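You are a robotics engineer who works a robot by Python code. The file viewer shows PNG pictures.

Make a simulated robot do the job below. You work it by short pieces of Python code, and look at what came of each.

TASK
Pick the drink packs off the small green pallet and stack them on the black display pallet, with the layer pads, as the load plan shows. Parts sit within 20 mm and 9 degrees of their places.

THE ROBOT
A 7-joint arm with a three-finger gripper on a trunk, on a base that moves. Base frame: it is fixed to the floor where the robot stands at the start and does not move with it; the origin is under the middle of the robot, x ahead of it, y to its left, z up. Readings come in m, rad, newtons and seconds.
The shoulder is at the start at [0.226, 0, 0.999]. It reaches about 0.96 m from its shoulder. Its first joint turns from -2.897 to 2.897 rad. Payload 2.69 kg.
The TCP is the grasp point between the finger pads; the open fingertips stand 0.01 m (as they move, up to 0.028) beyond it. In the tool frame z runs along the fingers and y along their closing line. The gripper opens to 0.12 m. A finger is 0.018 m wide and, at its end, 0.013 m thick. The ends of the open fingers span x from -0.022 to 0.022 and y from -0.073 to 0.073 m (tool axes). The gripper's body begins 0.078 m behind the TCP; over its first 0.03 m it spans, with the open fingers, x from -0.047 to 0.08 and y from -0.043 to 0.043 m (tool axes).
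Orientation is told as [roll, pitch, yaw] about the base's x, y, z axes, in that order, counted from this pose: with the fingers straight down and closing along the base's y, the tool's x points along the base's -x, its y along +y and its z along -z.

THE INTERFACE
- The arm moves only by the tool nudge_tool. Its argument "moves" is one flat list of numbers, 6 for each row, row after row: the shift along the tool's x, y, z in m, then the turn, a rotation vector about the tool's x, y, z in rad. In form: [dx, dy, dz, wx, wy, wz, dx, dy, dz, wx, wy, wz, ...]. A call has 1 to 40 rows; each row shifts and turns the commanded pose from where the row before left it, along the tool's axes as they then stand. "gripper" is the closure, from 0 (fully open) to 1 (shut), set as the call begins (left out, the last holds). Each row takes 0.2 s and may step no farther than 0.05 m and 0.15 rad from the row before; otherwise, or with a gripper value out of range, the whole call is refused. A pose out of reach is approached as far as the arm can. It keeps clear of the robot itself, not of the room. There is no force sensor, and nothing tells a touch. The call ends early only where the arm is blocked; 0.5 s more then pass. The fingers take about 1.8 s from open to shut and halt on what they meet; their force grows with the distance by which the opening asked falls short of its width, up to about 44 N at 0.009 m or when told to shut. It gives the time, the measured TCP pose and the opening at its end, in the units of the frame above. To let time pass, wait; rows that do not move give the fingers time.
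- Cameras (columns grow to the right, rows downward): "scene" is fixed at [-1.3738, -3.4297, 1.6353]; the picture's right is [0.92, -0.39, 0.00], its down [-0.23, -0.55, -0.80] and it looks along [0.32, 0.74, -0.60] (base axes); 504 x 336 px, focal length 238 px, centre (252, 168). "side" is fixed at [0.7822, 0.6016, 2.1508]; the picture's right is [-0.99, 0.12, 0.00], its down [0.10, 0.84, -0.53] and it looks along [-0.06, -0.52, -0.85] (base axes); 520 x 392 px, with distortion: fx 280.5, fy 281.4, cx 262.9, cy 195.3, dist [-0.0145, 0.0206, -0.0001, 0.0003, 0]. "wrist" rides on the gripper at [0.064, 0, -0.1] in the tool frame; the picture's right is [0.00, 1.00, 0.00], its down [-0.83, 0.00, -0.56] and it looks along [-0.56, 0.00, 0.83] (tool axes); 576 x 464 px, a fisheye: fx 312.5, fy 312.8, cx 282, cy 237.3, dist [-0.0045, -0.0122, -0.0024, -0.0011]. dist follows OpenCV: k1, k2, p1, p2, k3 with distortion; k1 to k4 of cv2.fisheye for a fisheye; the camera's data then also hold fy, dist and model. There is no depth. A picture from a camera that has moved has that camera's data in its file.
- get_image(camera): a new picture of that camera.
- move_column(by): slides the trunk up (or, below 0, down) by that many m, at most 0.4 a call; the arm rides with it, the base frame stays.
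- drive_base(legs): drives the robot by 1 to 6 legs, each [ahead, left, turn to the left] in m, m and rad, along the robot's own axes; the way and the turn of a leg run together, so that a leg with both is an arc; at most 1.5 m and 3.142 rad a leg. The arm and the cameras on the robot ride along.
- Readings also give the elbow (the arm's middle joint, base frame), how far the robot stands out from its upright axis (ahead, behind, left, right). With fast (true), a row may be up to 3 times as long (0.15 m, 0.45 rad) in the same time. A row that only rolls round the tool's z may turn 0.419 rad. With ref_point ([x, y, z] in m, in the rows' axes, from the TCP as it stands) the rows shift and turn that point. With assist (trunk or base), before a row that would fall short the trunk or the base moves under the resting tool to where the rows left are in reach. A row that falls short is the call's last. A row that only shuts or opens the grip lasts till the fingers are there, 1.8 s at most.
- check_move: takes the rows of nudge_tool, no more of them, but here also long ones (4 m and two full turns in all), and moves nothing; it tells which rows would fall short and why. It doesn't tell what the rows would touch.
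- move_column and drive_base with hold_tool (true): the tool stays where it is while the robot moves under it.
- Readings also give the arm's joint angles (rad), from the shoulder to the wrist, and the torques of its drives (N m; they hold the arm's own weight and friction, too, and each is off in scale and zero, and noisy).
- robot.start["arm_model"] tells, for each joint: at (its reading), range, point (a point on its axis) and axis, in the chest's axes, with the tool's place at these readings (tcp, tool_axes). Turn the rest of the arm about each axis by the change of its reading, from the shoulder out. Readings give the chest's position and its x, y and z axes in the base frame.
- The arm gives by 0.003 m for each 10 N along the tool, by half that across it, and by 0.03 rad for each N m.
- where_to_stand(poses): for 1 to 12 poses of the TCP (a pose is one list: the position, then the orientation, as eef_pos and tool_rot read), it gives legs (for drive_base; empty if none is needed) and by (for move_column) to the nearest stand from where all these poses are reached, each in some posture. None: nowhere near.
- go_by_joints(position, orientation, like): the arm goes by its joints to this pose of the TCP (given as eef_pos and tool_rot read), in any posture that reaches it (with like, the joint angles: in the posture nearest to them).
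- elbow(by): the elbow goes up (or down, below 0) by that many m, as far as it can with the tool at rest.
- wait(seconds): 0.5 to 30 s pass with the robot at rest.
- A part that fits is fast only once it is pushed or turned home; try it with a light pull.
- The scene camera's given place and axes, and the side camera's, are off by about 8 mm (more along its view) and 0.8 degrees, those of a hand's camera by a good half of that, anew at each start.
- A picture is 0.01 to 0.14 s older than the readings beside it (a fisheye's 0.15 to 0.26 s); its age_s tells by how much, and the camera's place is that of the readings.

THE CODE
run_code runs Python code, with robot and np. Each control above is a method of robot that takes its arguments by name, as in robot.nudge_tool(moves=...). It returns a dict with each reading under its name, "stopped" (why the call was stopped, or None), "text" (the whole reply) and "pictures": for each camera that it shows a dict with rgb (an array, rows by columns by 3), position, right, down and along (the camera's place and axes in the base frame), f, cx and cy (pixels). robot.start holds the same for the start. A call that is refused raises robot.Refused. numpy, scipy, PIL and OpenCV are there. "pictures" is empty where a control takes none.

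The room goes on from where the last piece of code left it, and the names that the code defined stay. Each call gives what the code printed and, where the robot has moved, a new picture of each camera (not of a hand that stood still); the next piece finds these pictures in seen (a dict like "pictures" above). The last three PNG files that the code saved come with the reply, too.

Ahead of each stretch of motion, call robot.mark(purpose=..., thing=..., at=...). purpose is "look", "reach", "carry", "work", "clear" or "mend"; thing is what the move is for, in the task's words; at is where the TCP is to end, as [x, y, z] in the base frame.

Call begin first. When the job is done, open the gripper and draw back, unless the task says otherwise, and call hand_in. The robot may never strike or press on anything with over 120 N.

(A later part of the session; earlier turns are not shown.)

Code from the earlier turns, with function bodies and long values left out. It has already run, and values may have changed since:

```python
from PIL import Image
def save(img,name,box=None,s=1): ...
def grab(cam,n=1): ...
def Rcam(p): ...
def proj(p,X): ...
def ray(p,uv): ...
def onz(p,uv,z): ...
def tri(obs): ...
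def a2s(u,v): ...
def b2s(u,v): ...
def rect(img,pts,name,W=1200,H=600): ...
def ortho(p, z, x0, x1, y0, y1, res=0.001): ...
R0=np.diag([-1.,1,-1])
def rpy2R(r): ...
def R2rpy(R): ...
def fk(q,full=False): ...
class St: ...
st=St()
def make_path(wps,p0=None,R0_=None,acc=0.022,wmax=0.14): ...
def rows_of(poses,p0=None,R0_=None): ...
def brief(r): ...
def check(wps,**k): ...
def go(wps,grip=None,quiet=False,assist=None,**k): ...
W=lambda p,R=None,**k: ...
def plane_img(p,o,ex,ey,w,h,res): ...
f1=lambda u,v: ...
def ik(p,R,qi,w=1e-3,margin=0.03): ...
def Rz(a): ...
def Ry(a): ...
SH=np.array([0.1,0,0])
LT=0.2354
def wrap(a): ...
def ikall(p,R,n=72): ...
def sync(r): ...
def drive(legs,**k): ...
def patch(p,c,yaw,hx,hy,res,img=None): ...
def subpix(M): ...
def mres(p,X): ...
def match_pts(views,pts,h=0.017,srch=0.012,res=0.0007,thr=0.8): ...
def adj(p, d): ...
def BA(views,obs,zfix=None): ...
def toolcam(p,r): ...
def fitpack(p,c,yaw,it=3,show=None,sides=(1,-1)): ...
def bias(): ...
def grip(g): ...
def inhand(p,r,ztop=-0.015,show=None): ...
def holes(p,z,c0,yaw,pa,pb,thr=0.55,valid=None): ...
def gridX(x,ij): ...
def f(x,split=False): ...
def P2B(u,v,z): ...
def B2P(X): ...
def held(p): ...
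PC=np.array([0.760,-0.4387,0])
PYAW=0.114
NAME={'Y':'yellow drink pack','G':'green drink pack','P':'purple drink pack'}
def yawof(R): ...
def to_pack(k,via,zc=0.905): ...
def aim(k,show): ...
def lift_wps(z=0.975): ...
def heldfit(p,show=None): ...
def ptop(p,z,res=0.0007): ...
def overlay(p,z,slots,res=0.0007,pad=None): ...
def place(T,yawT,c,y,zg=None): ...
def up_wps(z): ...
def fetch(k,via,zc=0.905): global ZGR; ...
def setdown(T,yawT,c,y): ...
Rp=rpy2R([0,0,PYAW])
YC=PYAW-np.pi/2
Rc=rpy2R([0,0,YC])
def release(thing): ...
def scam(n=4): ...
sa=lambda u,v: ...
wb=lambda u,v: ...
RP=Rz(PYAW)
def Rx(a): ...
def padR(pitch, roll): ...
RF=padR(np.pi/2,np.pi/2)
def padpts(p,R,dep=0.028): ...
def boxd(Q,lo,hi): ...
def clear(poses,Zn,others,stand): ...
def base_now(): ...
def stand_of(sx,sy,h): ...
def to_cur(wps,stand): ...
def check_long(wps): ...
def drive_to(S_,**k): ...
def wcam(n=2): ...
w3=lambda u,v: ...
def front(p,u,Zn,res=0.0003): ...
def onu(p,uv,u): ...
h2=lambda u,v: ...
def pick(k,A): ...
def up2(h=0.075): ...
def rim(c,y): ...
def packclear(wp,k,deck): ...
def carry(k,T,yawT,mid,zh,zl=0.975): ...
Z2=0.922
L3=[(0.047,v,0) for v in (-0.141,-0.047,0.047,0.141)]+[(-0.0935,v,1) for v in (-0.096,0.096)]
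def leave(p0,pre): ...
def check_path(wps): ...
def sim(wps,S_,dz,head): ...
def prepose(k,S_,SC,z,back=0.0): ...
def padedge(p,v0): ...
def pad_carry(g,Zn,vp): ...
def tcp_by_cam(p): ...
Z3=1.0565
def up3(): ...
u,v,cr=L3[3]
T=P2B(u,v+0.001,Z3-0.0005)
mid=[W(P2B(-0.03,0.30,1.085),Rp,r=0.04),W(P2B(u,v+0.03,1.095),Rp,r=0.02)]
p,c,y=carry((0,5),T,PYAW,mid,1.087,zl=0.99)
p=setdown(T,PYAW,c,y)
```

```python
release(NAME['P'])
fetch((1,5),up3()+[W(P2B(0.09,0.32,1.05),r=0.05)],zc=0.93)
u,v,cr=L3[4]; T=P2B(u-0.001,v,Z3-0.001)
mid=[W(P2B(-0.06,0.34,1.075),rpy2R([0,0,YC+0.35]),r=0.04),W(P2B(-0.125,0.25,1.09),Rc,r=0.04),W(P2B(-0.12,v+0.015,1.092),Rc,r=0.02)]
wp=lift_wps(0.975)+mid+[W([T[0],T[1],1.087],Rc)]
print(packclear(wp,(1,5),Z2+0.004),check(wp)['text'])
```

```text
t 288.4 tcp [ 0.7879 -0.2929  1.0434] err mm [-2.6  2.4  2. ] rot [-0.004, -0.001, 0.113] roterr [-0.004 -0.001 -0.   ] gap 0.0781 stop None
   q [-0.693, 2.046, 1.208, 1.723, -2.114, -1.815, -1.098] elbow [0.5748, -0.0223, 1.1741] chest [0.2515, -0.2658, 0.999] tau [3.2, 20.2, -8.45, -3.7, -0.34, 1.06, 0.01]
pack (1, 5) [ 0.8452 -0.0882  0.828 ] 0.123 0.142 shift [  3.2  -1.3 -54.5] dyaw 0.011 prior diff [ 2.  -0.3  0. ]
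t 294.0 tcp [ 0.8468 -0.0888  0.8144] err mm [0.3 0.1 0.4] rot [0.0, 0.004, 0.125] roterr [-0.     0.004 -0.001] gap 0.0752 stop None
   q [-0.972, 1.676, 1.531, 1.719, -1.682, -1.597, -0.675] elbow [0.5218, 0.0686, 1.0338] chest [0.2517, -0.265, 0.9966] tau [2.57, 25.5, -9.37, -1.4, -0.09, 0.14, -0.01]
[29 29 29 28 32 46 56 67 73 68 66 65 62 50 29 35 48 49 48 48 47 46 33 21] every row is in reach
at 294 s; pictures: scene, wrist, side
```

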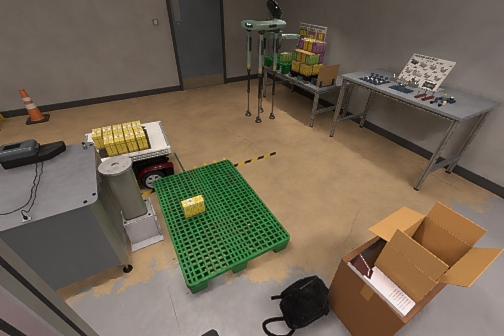

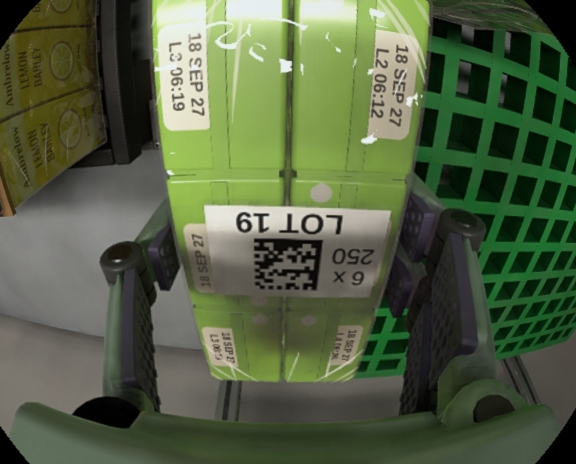

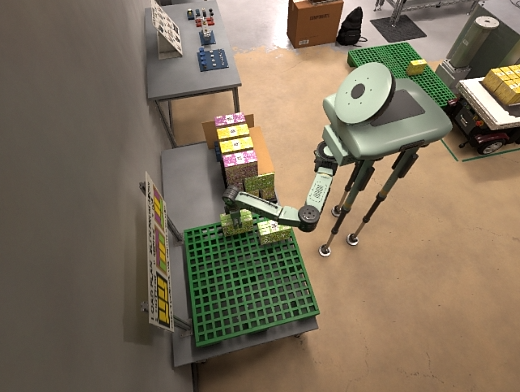

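```python
mid=[W(P2B(-0.09,0.355,1.075),rpy2R([0,0,YC+0.25]),r=0.04),W(P2B(-0.128,0.27,1.09),Rc,r=0.04),W(P2B(-0.12,v+0.015,1.092),Rc,r=0.02)]
p,c,y=carry((1,5),T,YC,mid,1.087)
Image.fromarray(overlay(p,Z3,L3,pad=(0.13,0.175))).save('a.png')
p=setdown(T,YC,c,y)
```

```text
clear [29 29 29 28 31 43 53 63 73 77 76 76 77 74 56 46 48 49 49 49 49 48 47 32 21]
t 300.2 tcp [ 0.6749 -0.5416  1.0888] err mm [-2.1  3.2  1.8] rot [-0.004, -0.002, -1.457] roterr [-0.002  0.004 -0.   ] gap 0.0752 stop None
   q [-0.026, 2.079, 1.145, 1.62, -2.138, -1.913, -0.15] elbow [0.6566, -0.207, 1.1885] chest [0.2536, -0.2654, 0.9974] tau [1.41, 26.89, -12.64, -5.5, 0.14, 0.01, -0.05]
in hand [-0.4  0.1  0. ] -0.014 0.257
held [-0.0969 -0.0914  1.103 ] -0.014
t 301.4 tcp [ 0.6777 -0.5469  1.0424] err mm [-2.3  2.2  2.5] rot [-0.002, 0.0, -1.449] roterr [-0.     0.002 -0.006] gap 0.0752 stop None
   q [-0.038, 2.019, 1.199, 1.71, -2.087, -1.838, -0.182] elbow [0.6705, -0.2039, 1.1693] chest [0.2522, -0.2656, 0.9988] tau [2.25, 26.05, -12.84, -5.07, 0.15, 0.13, -0.01]
tau2 26.89 -> 26.05
in hand [-0.4  0.2  0. ] -0.008 0.276
set [-0.0916 -0.0964  1.0569] 0.002
at 301 s; pictures: scene, wrist, side, a.png
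```

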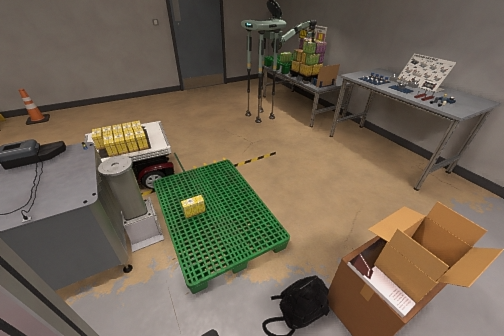

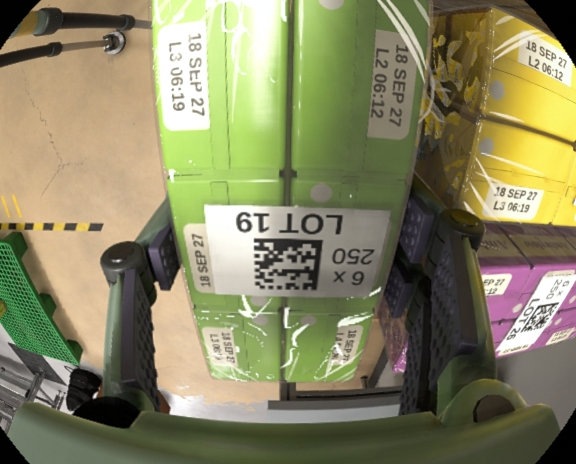

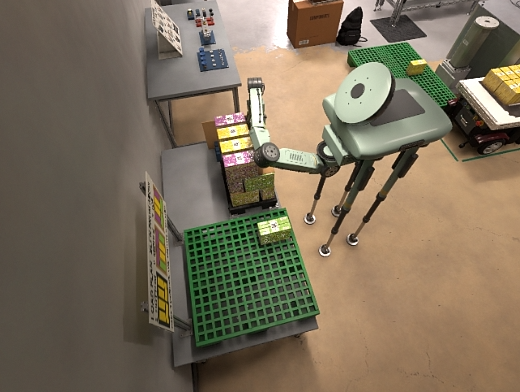

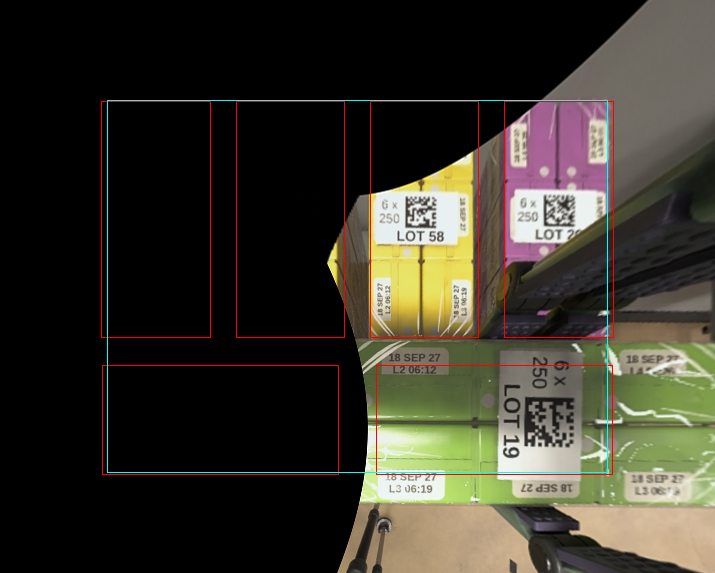

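```python
release(NAME['G'])
fetch((0,4),[W(st.p+[0,0,0.045],v=0.025,r=0.005),W(st.p+[0,0,0.066],r=0.014),W(P2B(-0.085,0.22,1.10),rpy2R([0,0,-0.6]),r=0.08)],zc=0.93)
u,v,cr=L3[5]; T=P2B(u-0.0015,v+0.001,Z3-0.001)
mid=[W(P2B(-0.095,0.365,1.075),rpy2R([0,0,YC+0.25]),r=0.04),W(P2B(-0.125,0.27,1.09),Rc,r=0.04),W(P2B(-0.118,v+0.025,1.092),Rc,r=0.02)]
p,c,y=carry((0,4),T,YC,mid,1.087)
Image.fromarray(overlay(p,Z3,L3,pad=(0.13,0.175))).save('a.png')
p=setdown(T,YC,c,y)
```

```text
t 302.9 tcp [ 0.6777 -0.5473  1.0424] err mm [-2.3  1.8  2.5] rot [-0.002, 0.0, -1.449] roterr [-0.     0.002 -0.006] gap 0.0786 stop None
   q [-0.035, 2.018, 1.201, 1.709, -2.084, -1.838, -0.18] elbow [0.6675, -0.2026, 1.1669] chest [0.2511, -0.2651, 0.999] tau [2.41, 20.69, -7.56, -3.82, 0.15, -0.12, 0.0]
pack (0, 4) [ 0.6519 -0.0133  0.828 ] 0.129 0.275 shift [  1.1   0.3 -54.2] dyaw 0.002 prior diff [0.6 1.7 0. ]
t 309.3 tcp [ 0.6521 -0.0136  0.8142] err mm [-0.2  1.   0.2] rot [-0.003, 0.002, 0.126] roterr [-0.003  0.002 -0.005] gap 0.0749 stop None
   q [-1.569, 1.635, 1.464, 2.217, -1.689, -1.618, -0.579] elbow [0.3197, 0.1125, 1.028] chest [0.2529, -0.2658, 1.002] tau [2.29, 19.76, -8.19, -1.4, 0.02, 0.15, -0.04]
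clear [209 209 209 209 195 178 162 147 134 122 112 103  94  83  61  46  46  47  45  30  21]
t 314.1 tcp [ 0.6544 -0.3523  1.0892] err mm [-0.2  0.8  2.2] rot [-0.001, -0.001, -1.461] roterr [-0.001  0.001 -0.004] gap 0.0749 stop None
   q [-0.686, 2.073, 0.913, 1.962, -2.327, -1.887, 0.082] elbow [0.5662, -0.0289, 1.1893] chest [0.2521, -0.2666, 0.9965] tau [1.42, 17.64, -10.68, -6.97, 0.14, 0.18, 0.02]
in hand [2.4 0.2 0. ] 0.004 0.162
held [-0.0954  0.0968  1.1034] -0.001
t 315.3 tcp [ 0.6549 -0.3513  1.0424] err mm [-0.1  1.5  2.7] rot [-0.001, 0.003, -1.459] roterr [ 0.003  0.001 -0.003] gap 0.0749 stop None
   q [-0.698, 2.012, 0.972, 2.073, -2.265, -1.815, 0.056] elbow [0.5702, -0.0163, 1.1672] chest [0.2518, -0.2668, 0.9969] tau [1.47, 17.38, -9.4, -6.56, 0.33, -0.03, 0.0]
tau2 17.64 -> 17.38
in hand [2.4 0.2 0. ] 0.008 0.197
set [-0.0948  0.0972  1.0554] 0.005
at 315 s; pictures: scene, wrist, side, a.png
```

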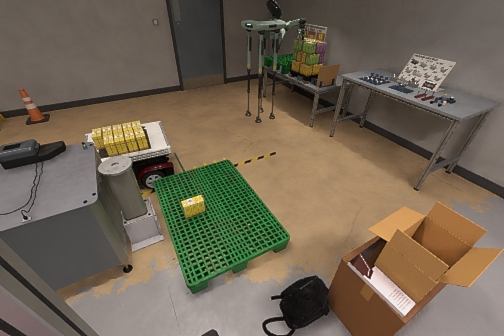

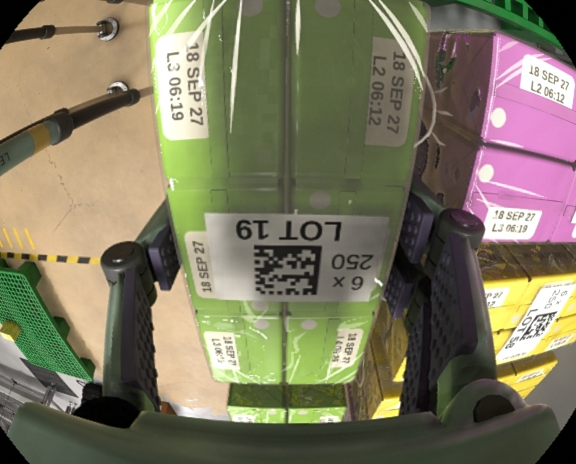

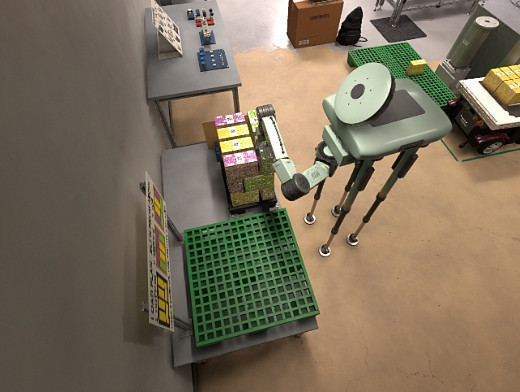

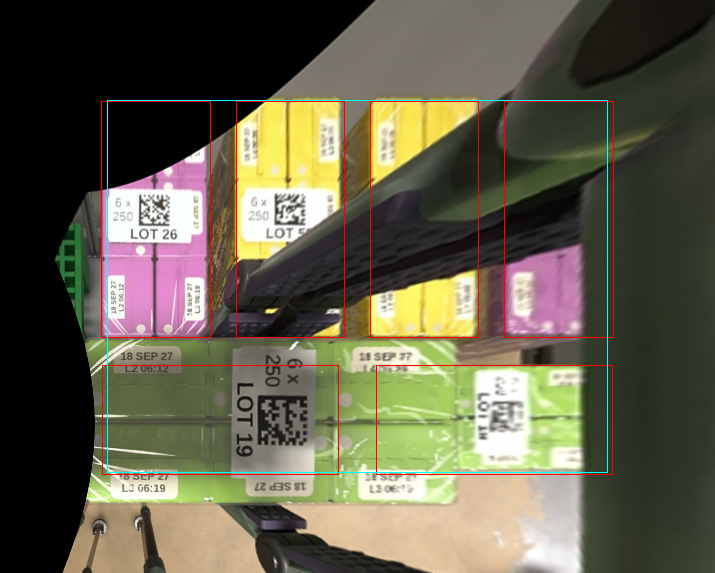

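```python
release(NAME['G'])
LEAN=0.04
Rl=RP@Rx(LEAN)@R0; upl=-Rl[:,2]; print(RP.T@upl)
g=P2B(0.040,-0.398,0.827)
def pad_carry3(g,upl,Zn):
    return [W(g+upl*0.118,r=0.02,v=0.035),W(P2B(0.05,-0.41,1.05),padR(0.65,0.0),r=0.06),W(P2B(0.04,-0.425,1.13),padR(1.35,0.9),r=0.08),
            W(P2B(0.0,-0.35,Zn+0.115),padR(np.pi/2,1.52),r=0.07),W(P2B(-0.13,0,Zn+0.07),RF,r=0.03),W(P2B(-0.13,0,Zn+0.035),RF)]
wc=pad_carry3(g,upl,Z3); p0=P2B(-0.13,0,Z3+0.002)
def armclear(poses,S_,Zn):
    out=[]; ch=np.r_[S_[:2],0]+Rz(S_[2])@[0.1256,0,0.999]
    for p,R in poses:
        sol=[(q,e) for q,e in ikall(Rz(S_[2]).T@(p-ch),Rz(S_[2]).T@R,36) if q[2]>0.6 and q[1]>1.3]
        w=p-R[:,2]*LT; m=9
        for q,e in sol:
            e=ch+Rz(S_[2])@e; s_=ch+Rz(S_[2])@SH
            X=np.r_[np.linspace(s_,e,8),np.linspace(e,w,14)]; m=min(m,boxd((X-PC)@RP,[-0.135,-0.183,0],[0.132,0.183,Zn]))
        out.append(m)
    return np.round(out,3)
for sx,sy,h in [(0.19,-0.86,0.55),(0.19,-0.90,0.55),(0.19,-0.90,0.7),(0.19,-0.94,0.7)]:
    S_=stand_of(sx,sy,h)
    print(sx,sy,h,sim([W(g+upl*0.12,Rl),W(g,Rl,r=0.001)]+wc+[W(p0,RF,r=0.001),W(p0+RP@[-0.10,0,0],RF)],S_,0,[W(st.p+[0,0,0.085],r=0.001)]))
    print(armclear([(g,Rl)]+make_path(wc,g,Rl)[::2],S_,Z3))
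for k,v in clear(make_path(wc,g,Rl),Z3,[],stand_of(0.19,-0.90,0.55)).items(): print(k,v)
```

```text
t 315.8 tcp [ 0.6556 -0.3506  1.0418] err mm [0.6 2.2 2.1] rot [-0.001, 0.003, -1.459] roterr [ 0.003  0.001 -0.003] gap 0.0786 stop None
   q [-0.695, 2.011, 0.974, 2.073, -2.262, -1.813, 0.056] elbow [0.5715, -0.0188, 1.1688] chest [0.2527, -0.2656, 0.9962] tau [1.63, 15.5, -6.52, -4.46, 0.05, 0.15, 0.0]
[ 0.     -0.04    0.9992]
0.19 -0.86 0.55 ok
[0.112 0.114 0.125 0.126 0.123 0.129 0.136 0.143 0.148 0.153 0.159 0.172 0.182 0.196 0.221 0.235]
0.19 -0.9 0.55 ok
[0.129 0.131 0.143 0.143 0.14  0.147 0.154 0.16  0.165 0.17  0.175 0.183 0.183 0.196 0.221 0.235]
0.19 -0.9 0.7 ok
[0.129 0.131 0.143 0.144 0.14  0.146 0.154 0.16  0.165 0.17  0.175 0.183 0.183 0.196 0.221 0.235]
0.19 -0.94 0.7 ok
[0.148 0.15  0.162 0.162 0.157 0.164 0.172 0.178 0.183 0.187 0.19  0.192 0.183 0.196 0.221 0.235]
stack [0.205 0.207 0.208 0.21  0.213 0.217 0.217 0.209 0.194 0.177 0.159 0.145 0.132 0.119 0.105 0.09  0.074 0.055 0.044 0.064 0.093 0.099 0.095 0.09  0.086 0.081
 0.077 0.072 0.049 0.035]
posts [0.    0.    0.    0.031 0.036 0.043 0.055 0.071 0.09  0.112 0.136 0.163 0.193 0.229 0.269 0.31  0.351 0.391 0.431 0.471 0.506 0.511 0.507 0.503 0.498 0.493
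 0.487 0.482 0.462 0.448]
supply [0.668 0.67  0.671 0.673 0.676 0.68  0.68  0.672 0.657 0.64  0.622 0.605 0.59  0.577 0.567 0.56  0.556 0.553 0.549 0.546 0.535 0.505 0.47  0.436 0.404 0.375
 0.348 0.324 0.295 0.282]
plan [0.62  0.622 0.623 0.622 0.615 0.61  0.608 0.611 0.618 0.622 0.611 0.584 0.558 0.535 0.515 0.495 0.477 0.458 0.438 0.417 0.389 0.361 0.337 0.317 0.304 0.297
 0.297 0.304 0.31  0.31 ]
pads [9 9 9 9 9 9 9 9 9 9 9 9 9 9 9 9 9 9 9 9 9 9 9 9 9 9 9 9 9 9]
robot [0.354 0.354 0.353 0.353 0.357 0.364 0.373 0.386 0.401 0.417 0.435 0.453 0.471 0.49  0.507 0.515 0.512 0.504 0.494 0.481 0.463 0.448 0.44  0.437 0.438 0.442
 0.445 0.449 0.451 0.451]
at 316 s; pictures: scene, wrist, side
```

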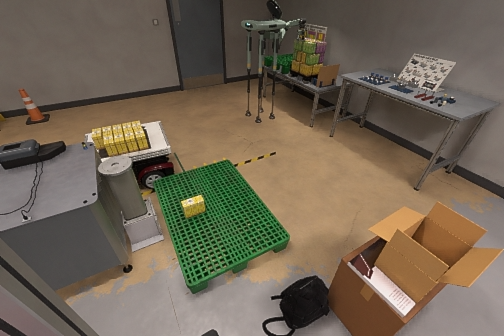

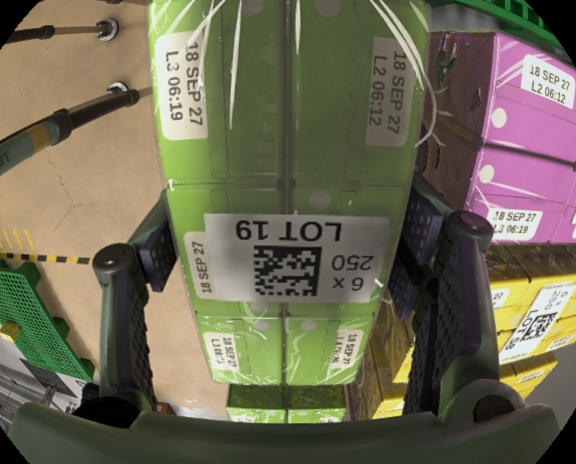

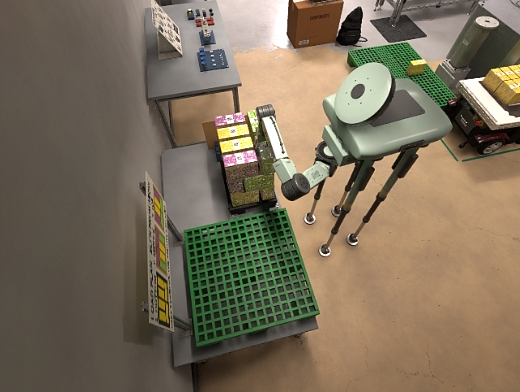

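```python
SP3s=stand_of(0.19,-0.90,0.55)
wp=[W(st.p+[0,0,0.045],v=0.025,r=0.005),W(st.p+[0,0,0.08])]
t=check(wp)['text']; assert 'every' in t,t
robot.mark(purpose='clear',thing=NAME['G'],at=list(map(float,wp[-1]['p'])))
go(wp)
robot.mark(purpose='reach',thing='layer pad',at=list(map(float,g)))
r=drive_to(SP3s); sync(r)
SL3=scam(); Image.fromarray(overlay(SL3,Z3,L3)).save('c.png')
wp=[W(g+upl*0.11,Rl,r=0.04),W(g+upl*0.048,Rl)]
t=check(wp)['text']; assert 'every' in t,t
print(armclear(make_path(wp)[::2],base_now(),Z3))
r=go(wp,grip=0.72)
WP1=wcam(3)
save(WP1['rgb'],'a.png',None,2)
h,hy=held(WP1); print(B2P(h),hy-PYAW)
print(padedge(WP1,-0.398))
```

```text
t 317.0 tcp [ 0.653  -0.3502  1.1208] err mm [-2.   2.6  1.1] rot [-0.001, 0.001, -1.459] roterr [ 0.001  0.001 -0.003] gap 0.0786 stop None
   q [-0.665, 2.105, 0.876, 1.878, -2.351, -1.95, 0.089] elbow [0.564, -0.0366, 1.2005] chest [0.2526, -0.2656, 0.9962] tau [2.37, 15.33, -5.67, -4.52, 0.23, 0.12, 0.01]
t 322.3 tcp [ 0.511  -0.9002  1.122 ] err mm [-1.9  1.4  1.5] rot [-0.002, -0.001, -1.11] roterr [-0.003  0.001 -0.004] gap 0.0786 stop None
   q [-0.663, 2.107, 0.876, 1.88, -2.351, -1.95, 0.089] elbow [0.3185, -0.6351, 1.1957] chest [0.105, -0.9577, 0.997] tau [1.93, 15.64, -5.73, -4.77, 0.12, 0.05, -0.01]
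   base [-0.0029, -1.0242, 0.554] [0.8527, 0.5225, 0.0004]
[0.319 0.264 0.207 0.163 0.145 0.14 ]
t 325.2 tcp [ 0.846  -0.8277  0.8749] err mm [ 0.8  3.8 -0.1] rot [0.04, 0.002, 0.114] roterr [-0.     0.002 -0.   ] gap 0.0339 stop None
   q [-0.042, 1.826, 1.689, 0.972, -1.813, -1.637, -0.485] elbow [0.4991, -0.739, 1.0827] chest [0.1054, -0.9561, 0.9955] tau [2.49, 33.26, -6.97, -2.71, 0.21, 0.16, -0.01]
[ 0.0407 -0.3977  0.8879] 0.0015271151947262446
([(0.194, np.float64(-0.3978)), (0.15, np.float64(-0.3976)), (-0.01, np.float64(-0.397))], np.float64(0.21600000000000003))
at 325 s; pictures: scene, wrist, side, c.png, a.png
```

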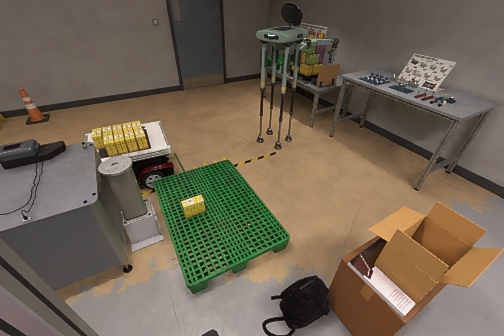

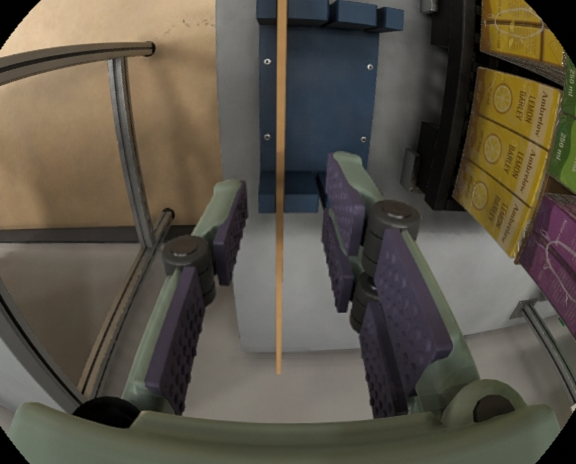

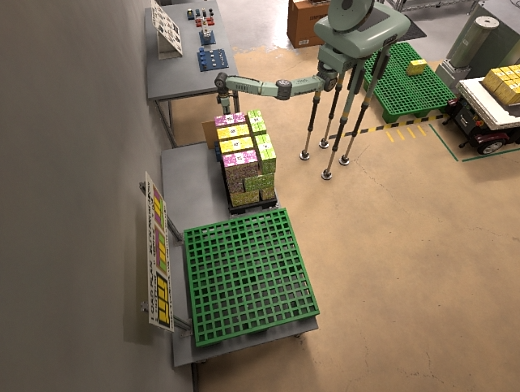

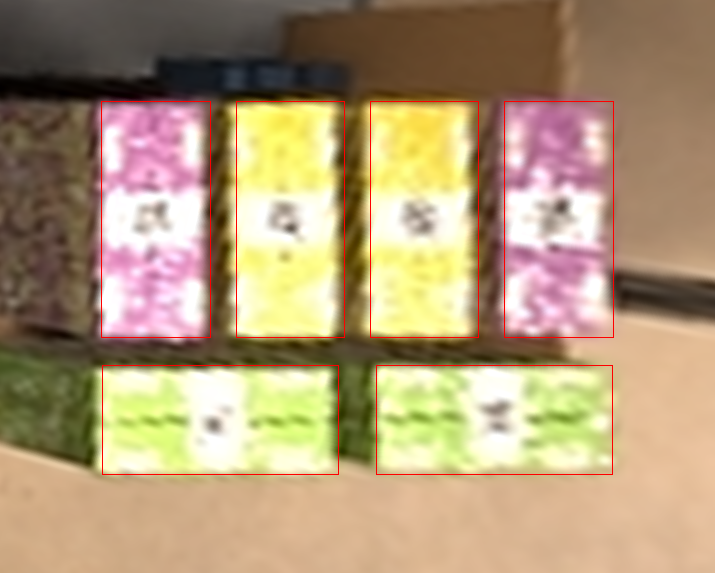

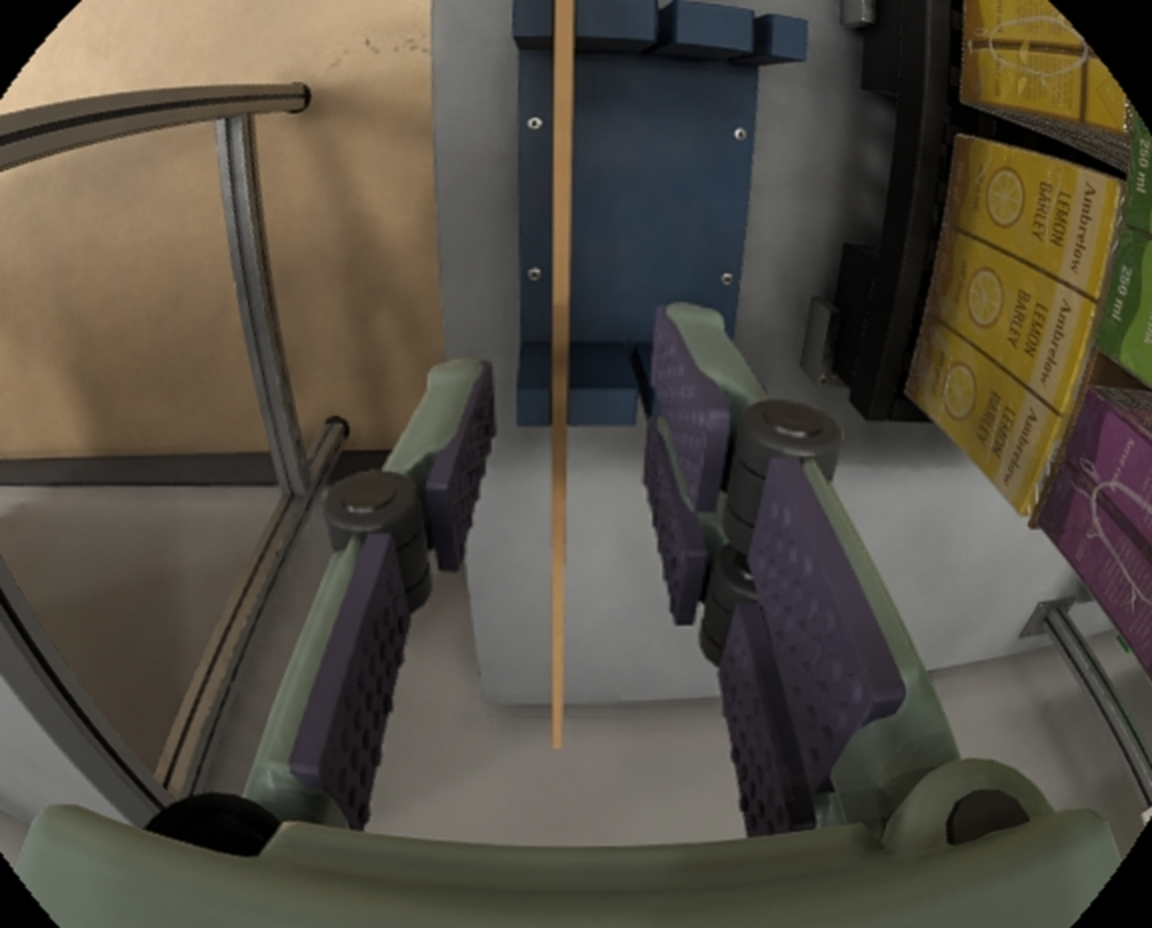

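```python
T=P2B(0.0405,-0.3976,0.84); d=T-h; tgt=np.r_[st.p[:2]+d[:2],0.827]; Rg3=Rz(PYAW-0.003-hy)@RP@Rx(-0.01)@RP.T@st.R; print(d)
r=go([W(np.r_[tgt[:2],0.86],Rg3,r=0.004,v=0.015),W(tgt,Rg3,v=0.02)])
r=grip(1.0); assert 0.002<r['finger_gap']<0.006
upl=-st.R[:,2]
wc=pad_carry3(st.p,upl,Z3); n,t=check_long(wc+[W(p0,RF,r=0.001),W(p0+RP@[-0.1,0,0],RF)]); assert 'every' in t,t
cl=clear(make_path(wc),Z3,[],base_now()); print({k:v[3:-1].min() for k,v in cl.items()}); assert cl['stack'][:-1].min()>0.04
robot.mark(purpose='carry',thing='layer pad',at=list(map(float,p0)))
r=go(wc)
WP3=wcam(3); SP3=scam()
Image.fromarray(overlay(SP3,Z3+0.035,[],pad=(0.13,0.175))).save('b.png')
tcp_by_cam(WP3)
Image.fromarray(front(WP3,-0.132,Z3,0.00015)).save('c.png')
```

```text
[-0.0002  0.0001 -0.0479]
t 326.5 tcp [ 0.8459 -0.8284  0.8262] err mm [ 0.9  3.  -0.8] rot [0.028, -0.003, 0.116] roterr [-0.002 -0.003  0.007] gap 0.0339 stop None
   q [-0.063, 1.765, 1.719, 1.023, -1.789, -1.559, -0.508] elbow [0.5014, -0.7294, 1.0608] chest [0.1061, -0.956, 0.9983] tau [2.95, 33.35, -7.18, -2.47, 0.22, 0.15, 0.0]
t 327.6 tcp [ 0.8458 -0.8287  0.8259] err mm [ 0.8  2.7 -1.1] rot [0.028, -0.003, 0.114] roterr [-0.002 -0.003  0.005] gap 0.0042 stop None
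   q [-0.063, 1.765, 1.719, 1.025, -1.787, -1.559, -0.508] elbow [0.4981, -0.7288, 1.0622] chest [0.1062, -0.956, 0.9983] tau [1.9, 33.96, -7.38, -2.42, 0.09, 0.04, -0.02]
{'stack': np.float64(0.044), 'posts': np.float64(0.031), 'supply': np.float64(0.295), 'plan': np.float64(0.297), 'pads': np.int64(9), 'robot': np.float64(0.353)}
t 334.1 tcp [ 0.6302 -0.4506  1.0902] err mm [-0.6  2.9 -1.3] rot [1.574, -0.002, -1.454] roterr [-0.002 -0.003  0.003] gap 0.0042 stop None
   q [-1.534, 1.834, 1.517, 1.88, -0.635, 0.089, 0.367] elbow [0.0504, -0.5851, 1.0911] chest [0.1057, -0.9555, 0.9951] tau [2.89, 22.58, -10.85, -3.05, -0.19, 1.24, -0.02]
tcp by cam [-0.1306  0.001   1.091 ] thumb [-0.1106  0.004   1.091 ] rot err [-0.0006 -0.0017  0.0025]
at 334 s; pictures: scene, wrist, side, b.png, c.png
```

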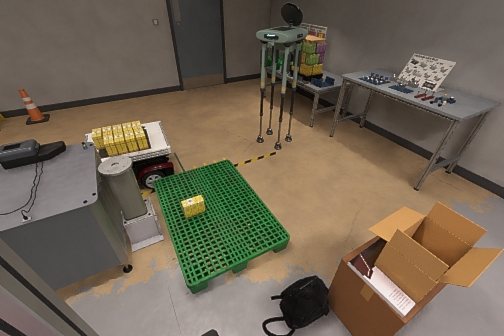

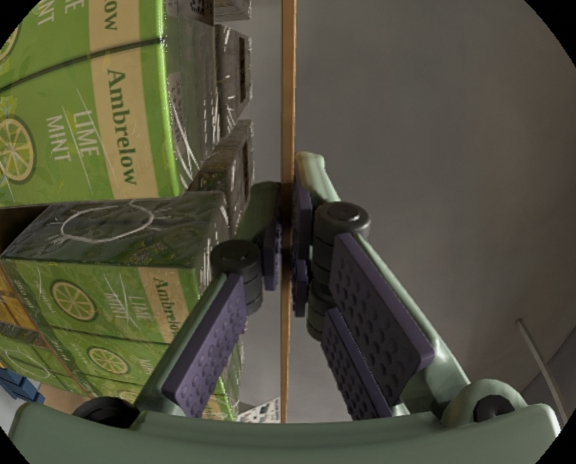

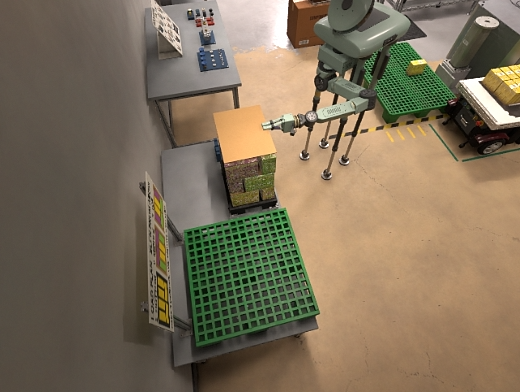

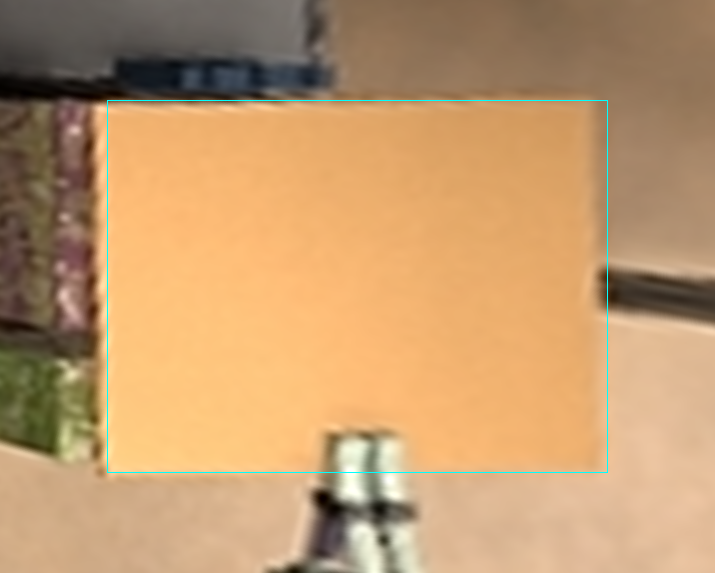

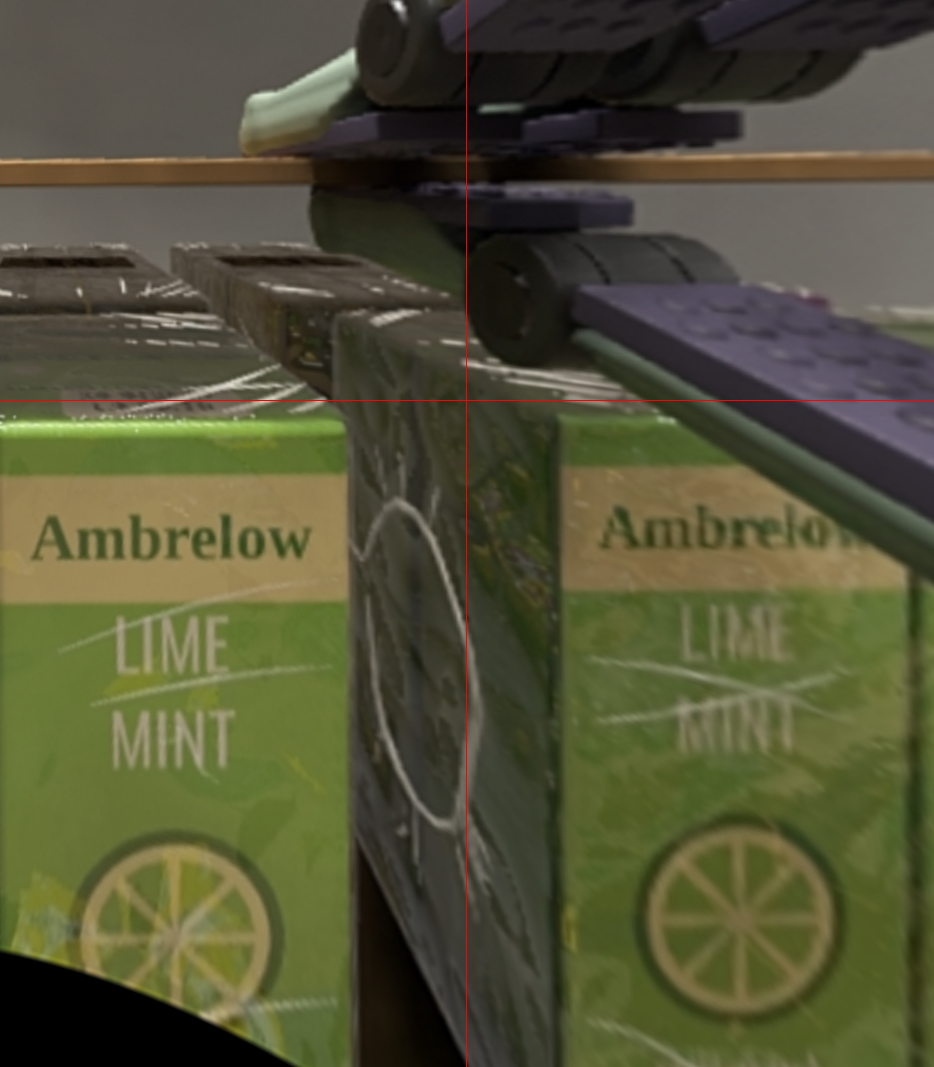

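```python
tgt=st.p+RP@[0.0,-0.003,-0.0318]
wp=[W(np.r_[tgt[:2],st.p[2]-0.008],r=0.003,v=0.012),W(tgt,v=0.01)]
t=check(wp)['text']; assert 'every' in t,t
r=go(wp)
WP4=wcam(2); tcp_by_cam(WP4); Image.fromarray(front(WP4,-0.132,Z3,0.00015)).save('b.png')
print(check([W(st.p+RP@[-0.05,0,0],v=0.02,r=0.01),W(st.p+RP@[-0.13,-0.02,0.0])])['text'])
```

```text
t 335.2 tcp [ 0.6308 -0.4553  1.0601] err mm [-0.4  1.2  0.4] rot [1.578, 0.0, -1.454] roterr [ 0.001 -0.007  0.003] gap 0.0042 stop None
   q [-1.531, 1.738, 1.529, 1.909, -0.586, 0.058, 0.415] elbow [0.049, -0.5749, 1.0594] chest [0.1057, -0.9554, 0.9951] tau [2.42, 22.56, -10.26, -2.29, -0.26, 1.06, -0.06]
tcp by cam [-0.1309 -0.0031  1.0587] thumb [-0.111  -0.0001  1.0588] rot err [ 0.0034 -0.0073  0.003 ]
every row is in reach
at 335 s; pictures: scene, wrist, side, b.png
```

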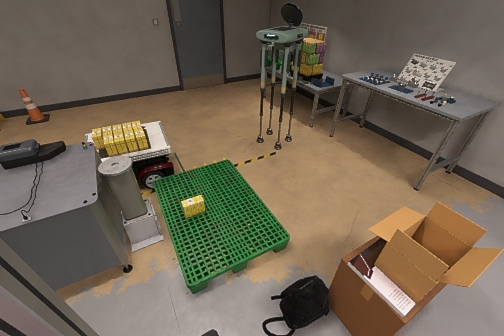

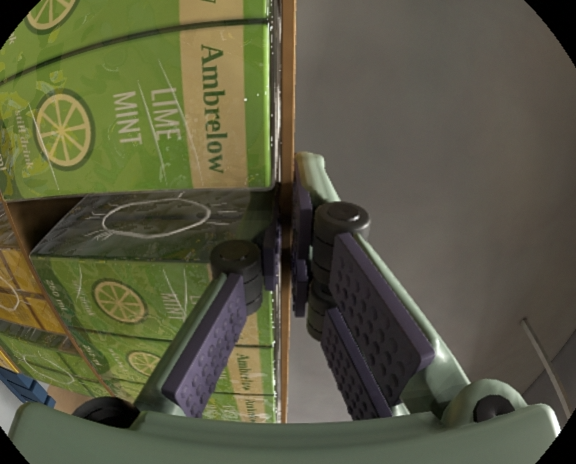

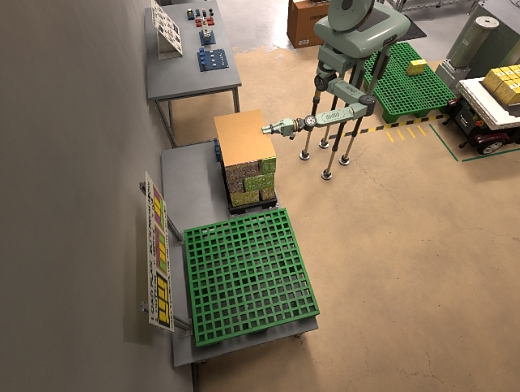

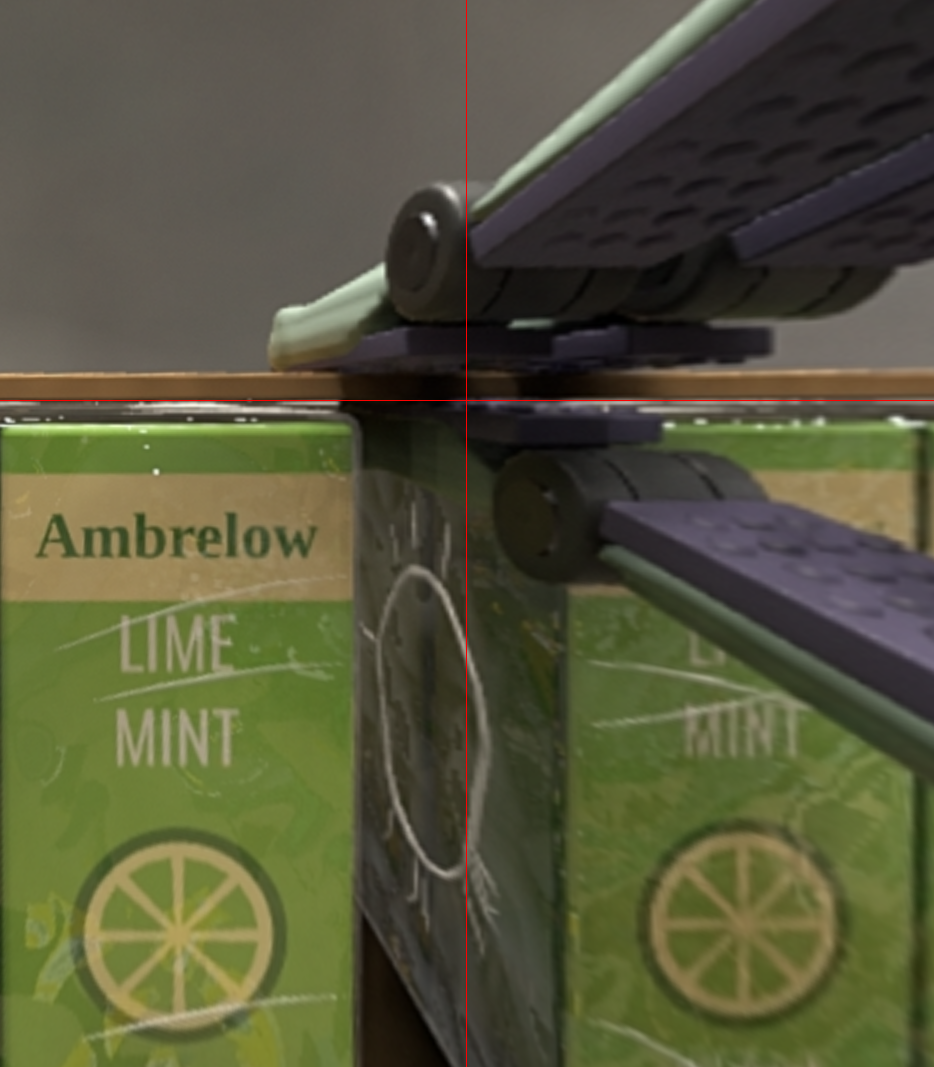

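```python
p0=st.p.copy()
robot.mark(purpose='clear',thing='layer pad',at=list(map(float,p0+RP@[-0.14,-0.02,0])))
grip(0.82); go([W(p0+RP@[-0.05,0,0],v=0.02)])
wp=[W(p0+RP@[-0.14,-0.02,0],v=0.02)]
t=check(wp)['text']; assert 'every' in t,t
r=go(wp,grip=0.0)
WF=wcam(3); SF=scam(6)
Image.fromarray(overlay(SF,Z3+0.003,[],pad=(0.13,0.175))).save('a.png')
Image.fromarray(np.rot90(WF['rgb'],1)).resize((928,1152),Image.LANCZOS).save('b.png')
ims=[plane_img(WF,P2B(-0.131,0.23,1.10),-RP[:,1],np.array([0,0,-1.]),0.46,0.50,0.0007),plane_img(SF,P2B(0.23,0.18,1.10),-RP[:,0],np.array([0,0,-1.]),0.46,0.50,0.0007)]
Image.fromarray(np.hstack(ims)).save('c.png')
```

```text
t 336.2 tcp [ 0.6308 -0.4553  1.0601] err mm [-0.4  1.2  0.4] rot [1.568, 0.004, -1.454] roterr [0.004 0.003 0.003] gap 0.022 stop None
   q [-1.531, 1.752, 1.532, 1.908, -0.59, 0.059, 0.41] elbow [0.0498, -0.5792, 1.0633] chest [0.1057, -0.9555, 0.9951] tau [2.01, 22.61, -10.54, -2.26, -0.08, 1.14, -0.02]
t 337.5 tcp [ 0.5828 -0.4606  1.0592] err mm [ 1.3  1.6 -0.5] rot [1.57, 0.004, -1.454] roterr [0.004 0.001 0.003] gap 0.022 stop None
   q [-1.672, 1.77, 1.529, 1.997, -0.585, 0.117, 0.393] elbow [0.0052, -0.6017, 1.0691] chest [0.1057, -0.9555, 0.9951] tau [2.68, 21.36, -10.1, -2.5, -0.24, 1.19, -0.03]
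t 339.0 tcp [ 0.4941 -0.4924  1.0589] err mm [-0.3 -0.1 -0.8] rot [1.57, 0.005, -1.452] roterr [0.005 0.001 0.005] gap 0.1201 stop None
   q [-1.951, 1.796, 1.504, 2.176, -0.565, 0.218, 0.356] elbow [-0.0685, -0.6677, 1.0787] chest [0.1057, -0.9555, 0.9951] tau [1.28, 18.36, -8.98, -2.68, -0.3, 0.96, -0.04]
at 339 s; pictures: scene, wrist, side, a.png, b.png, c.png
```

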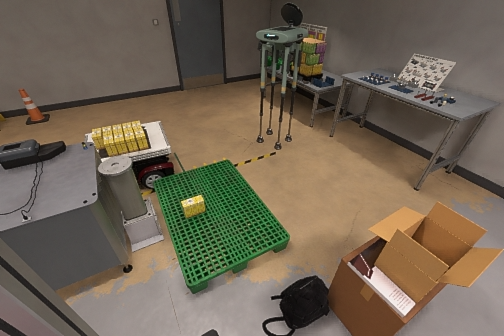

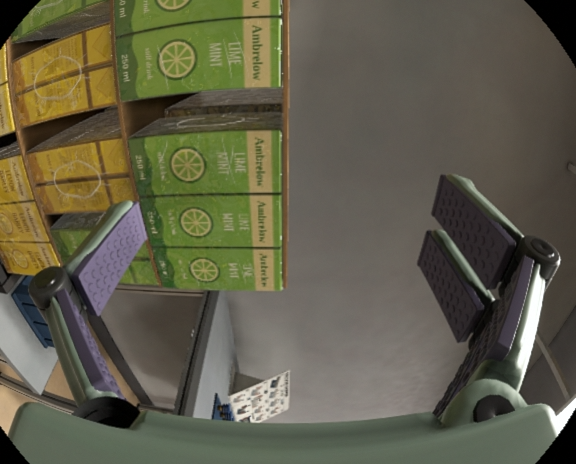

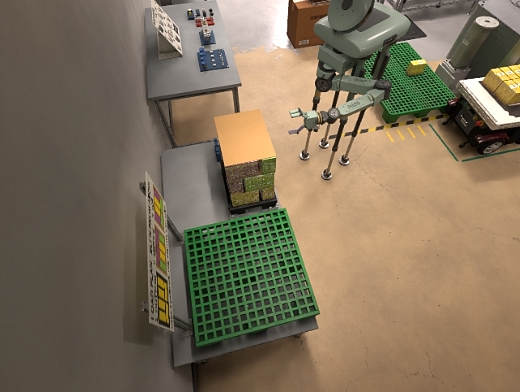

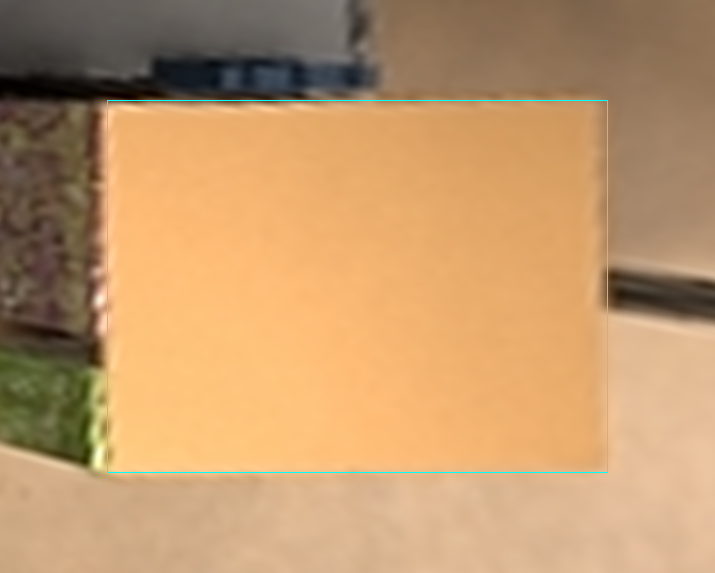

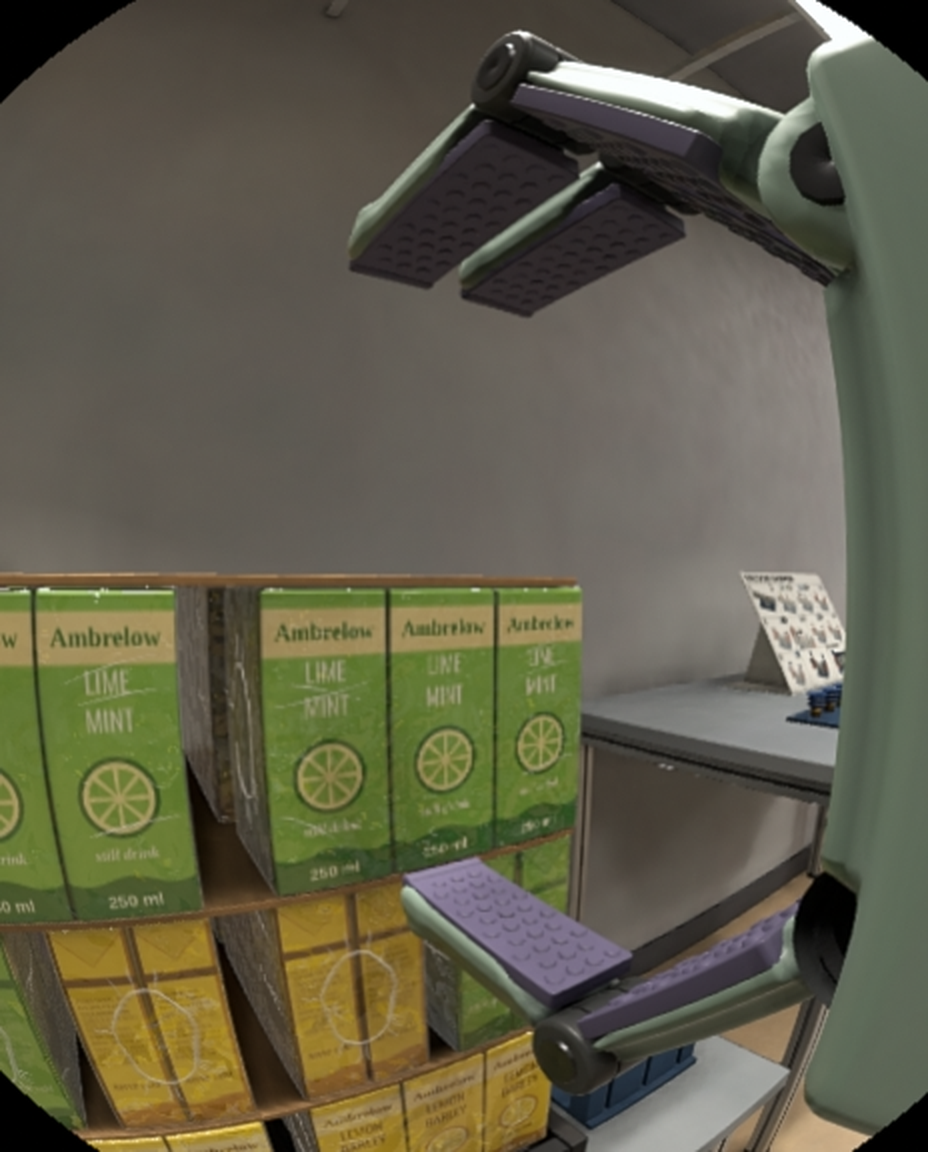

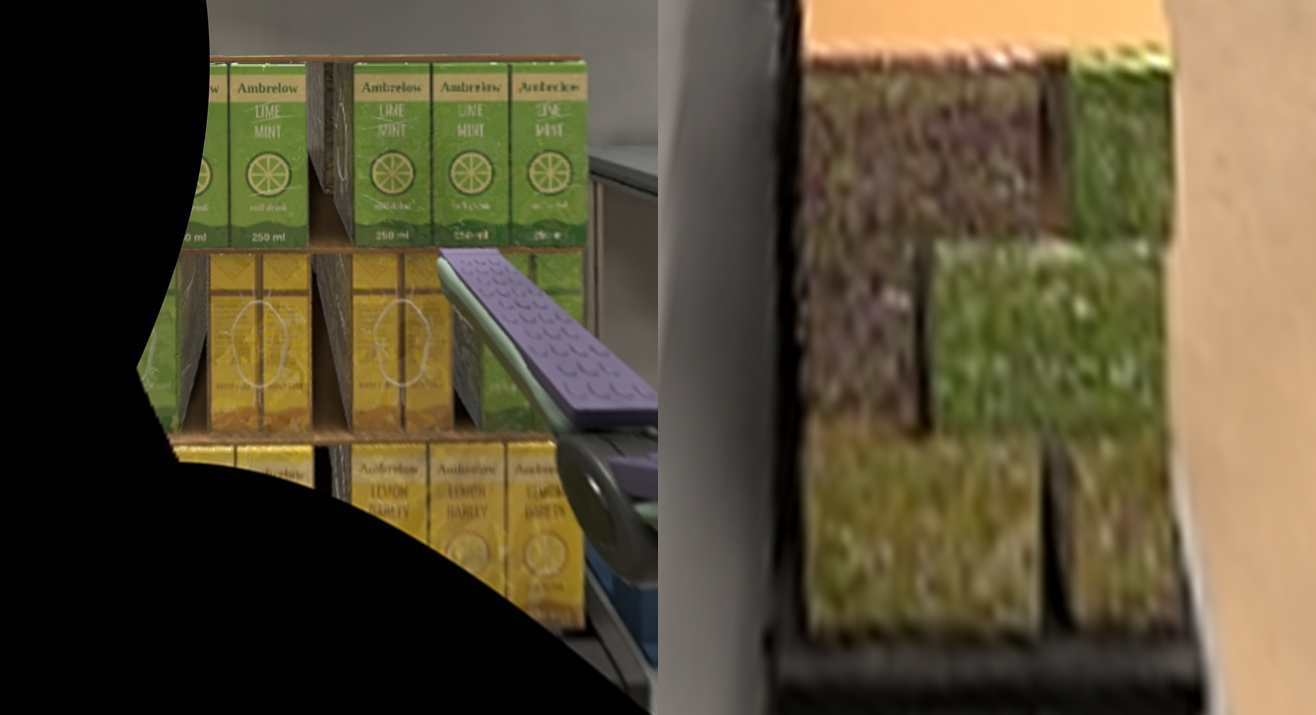

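Request:
hand_in()

```text
Handed in.
```

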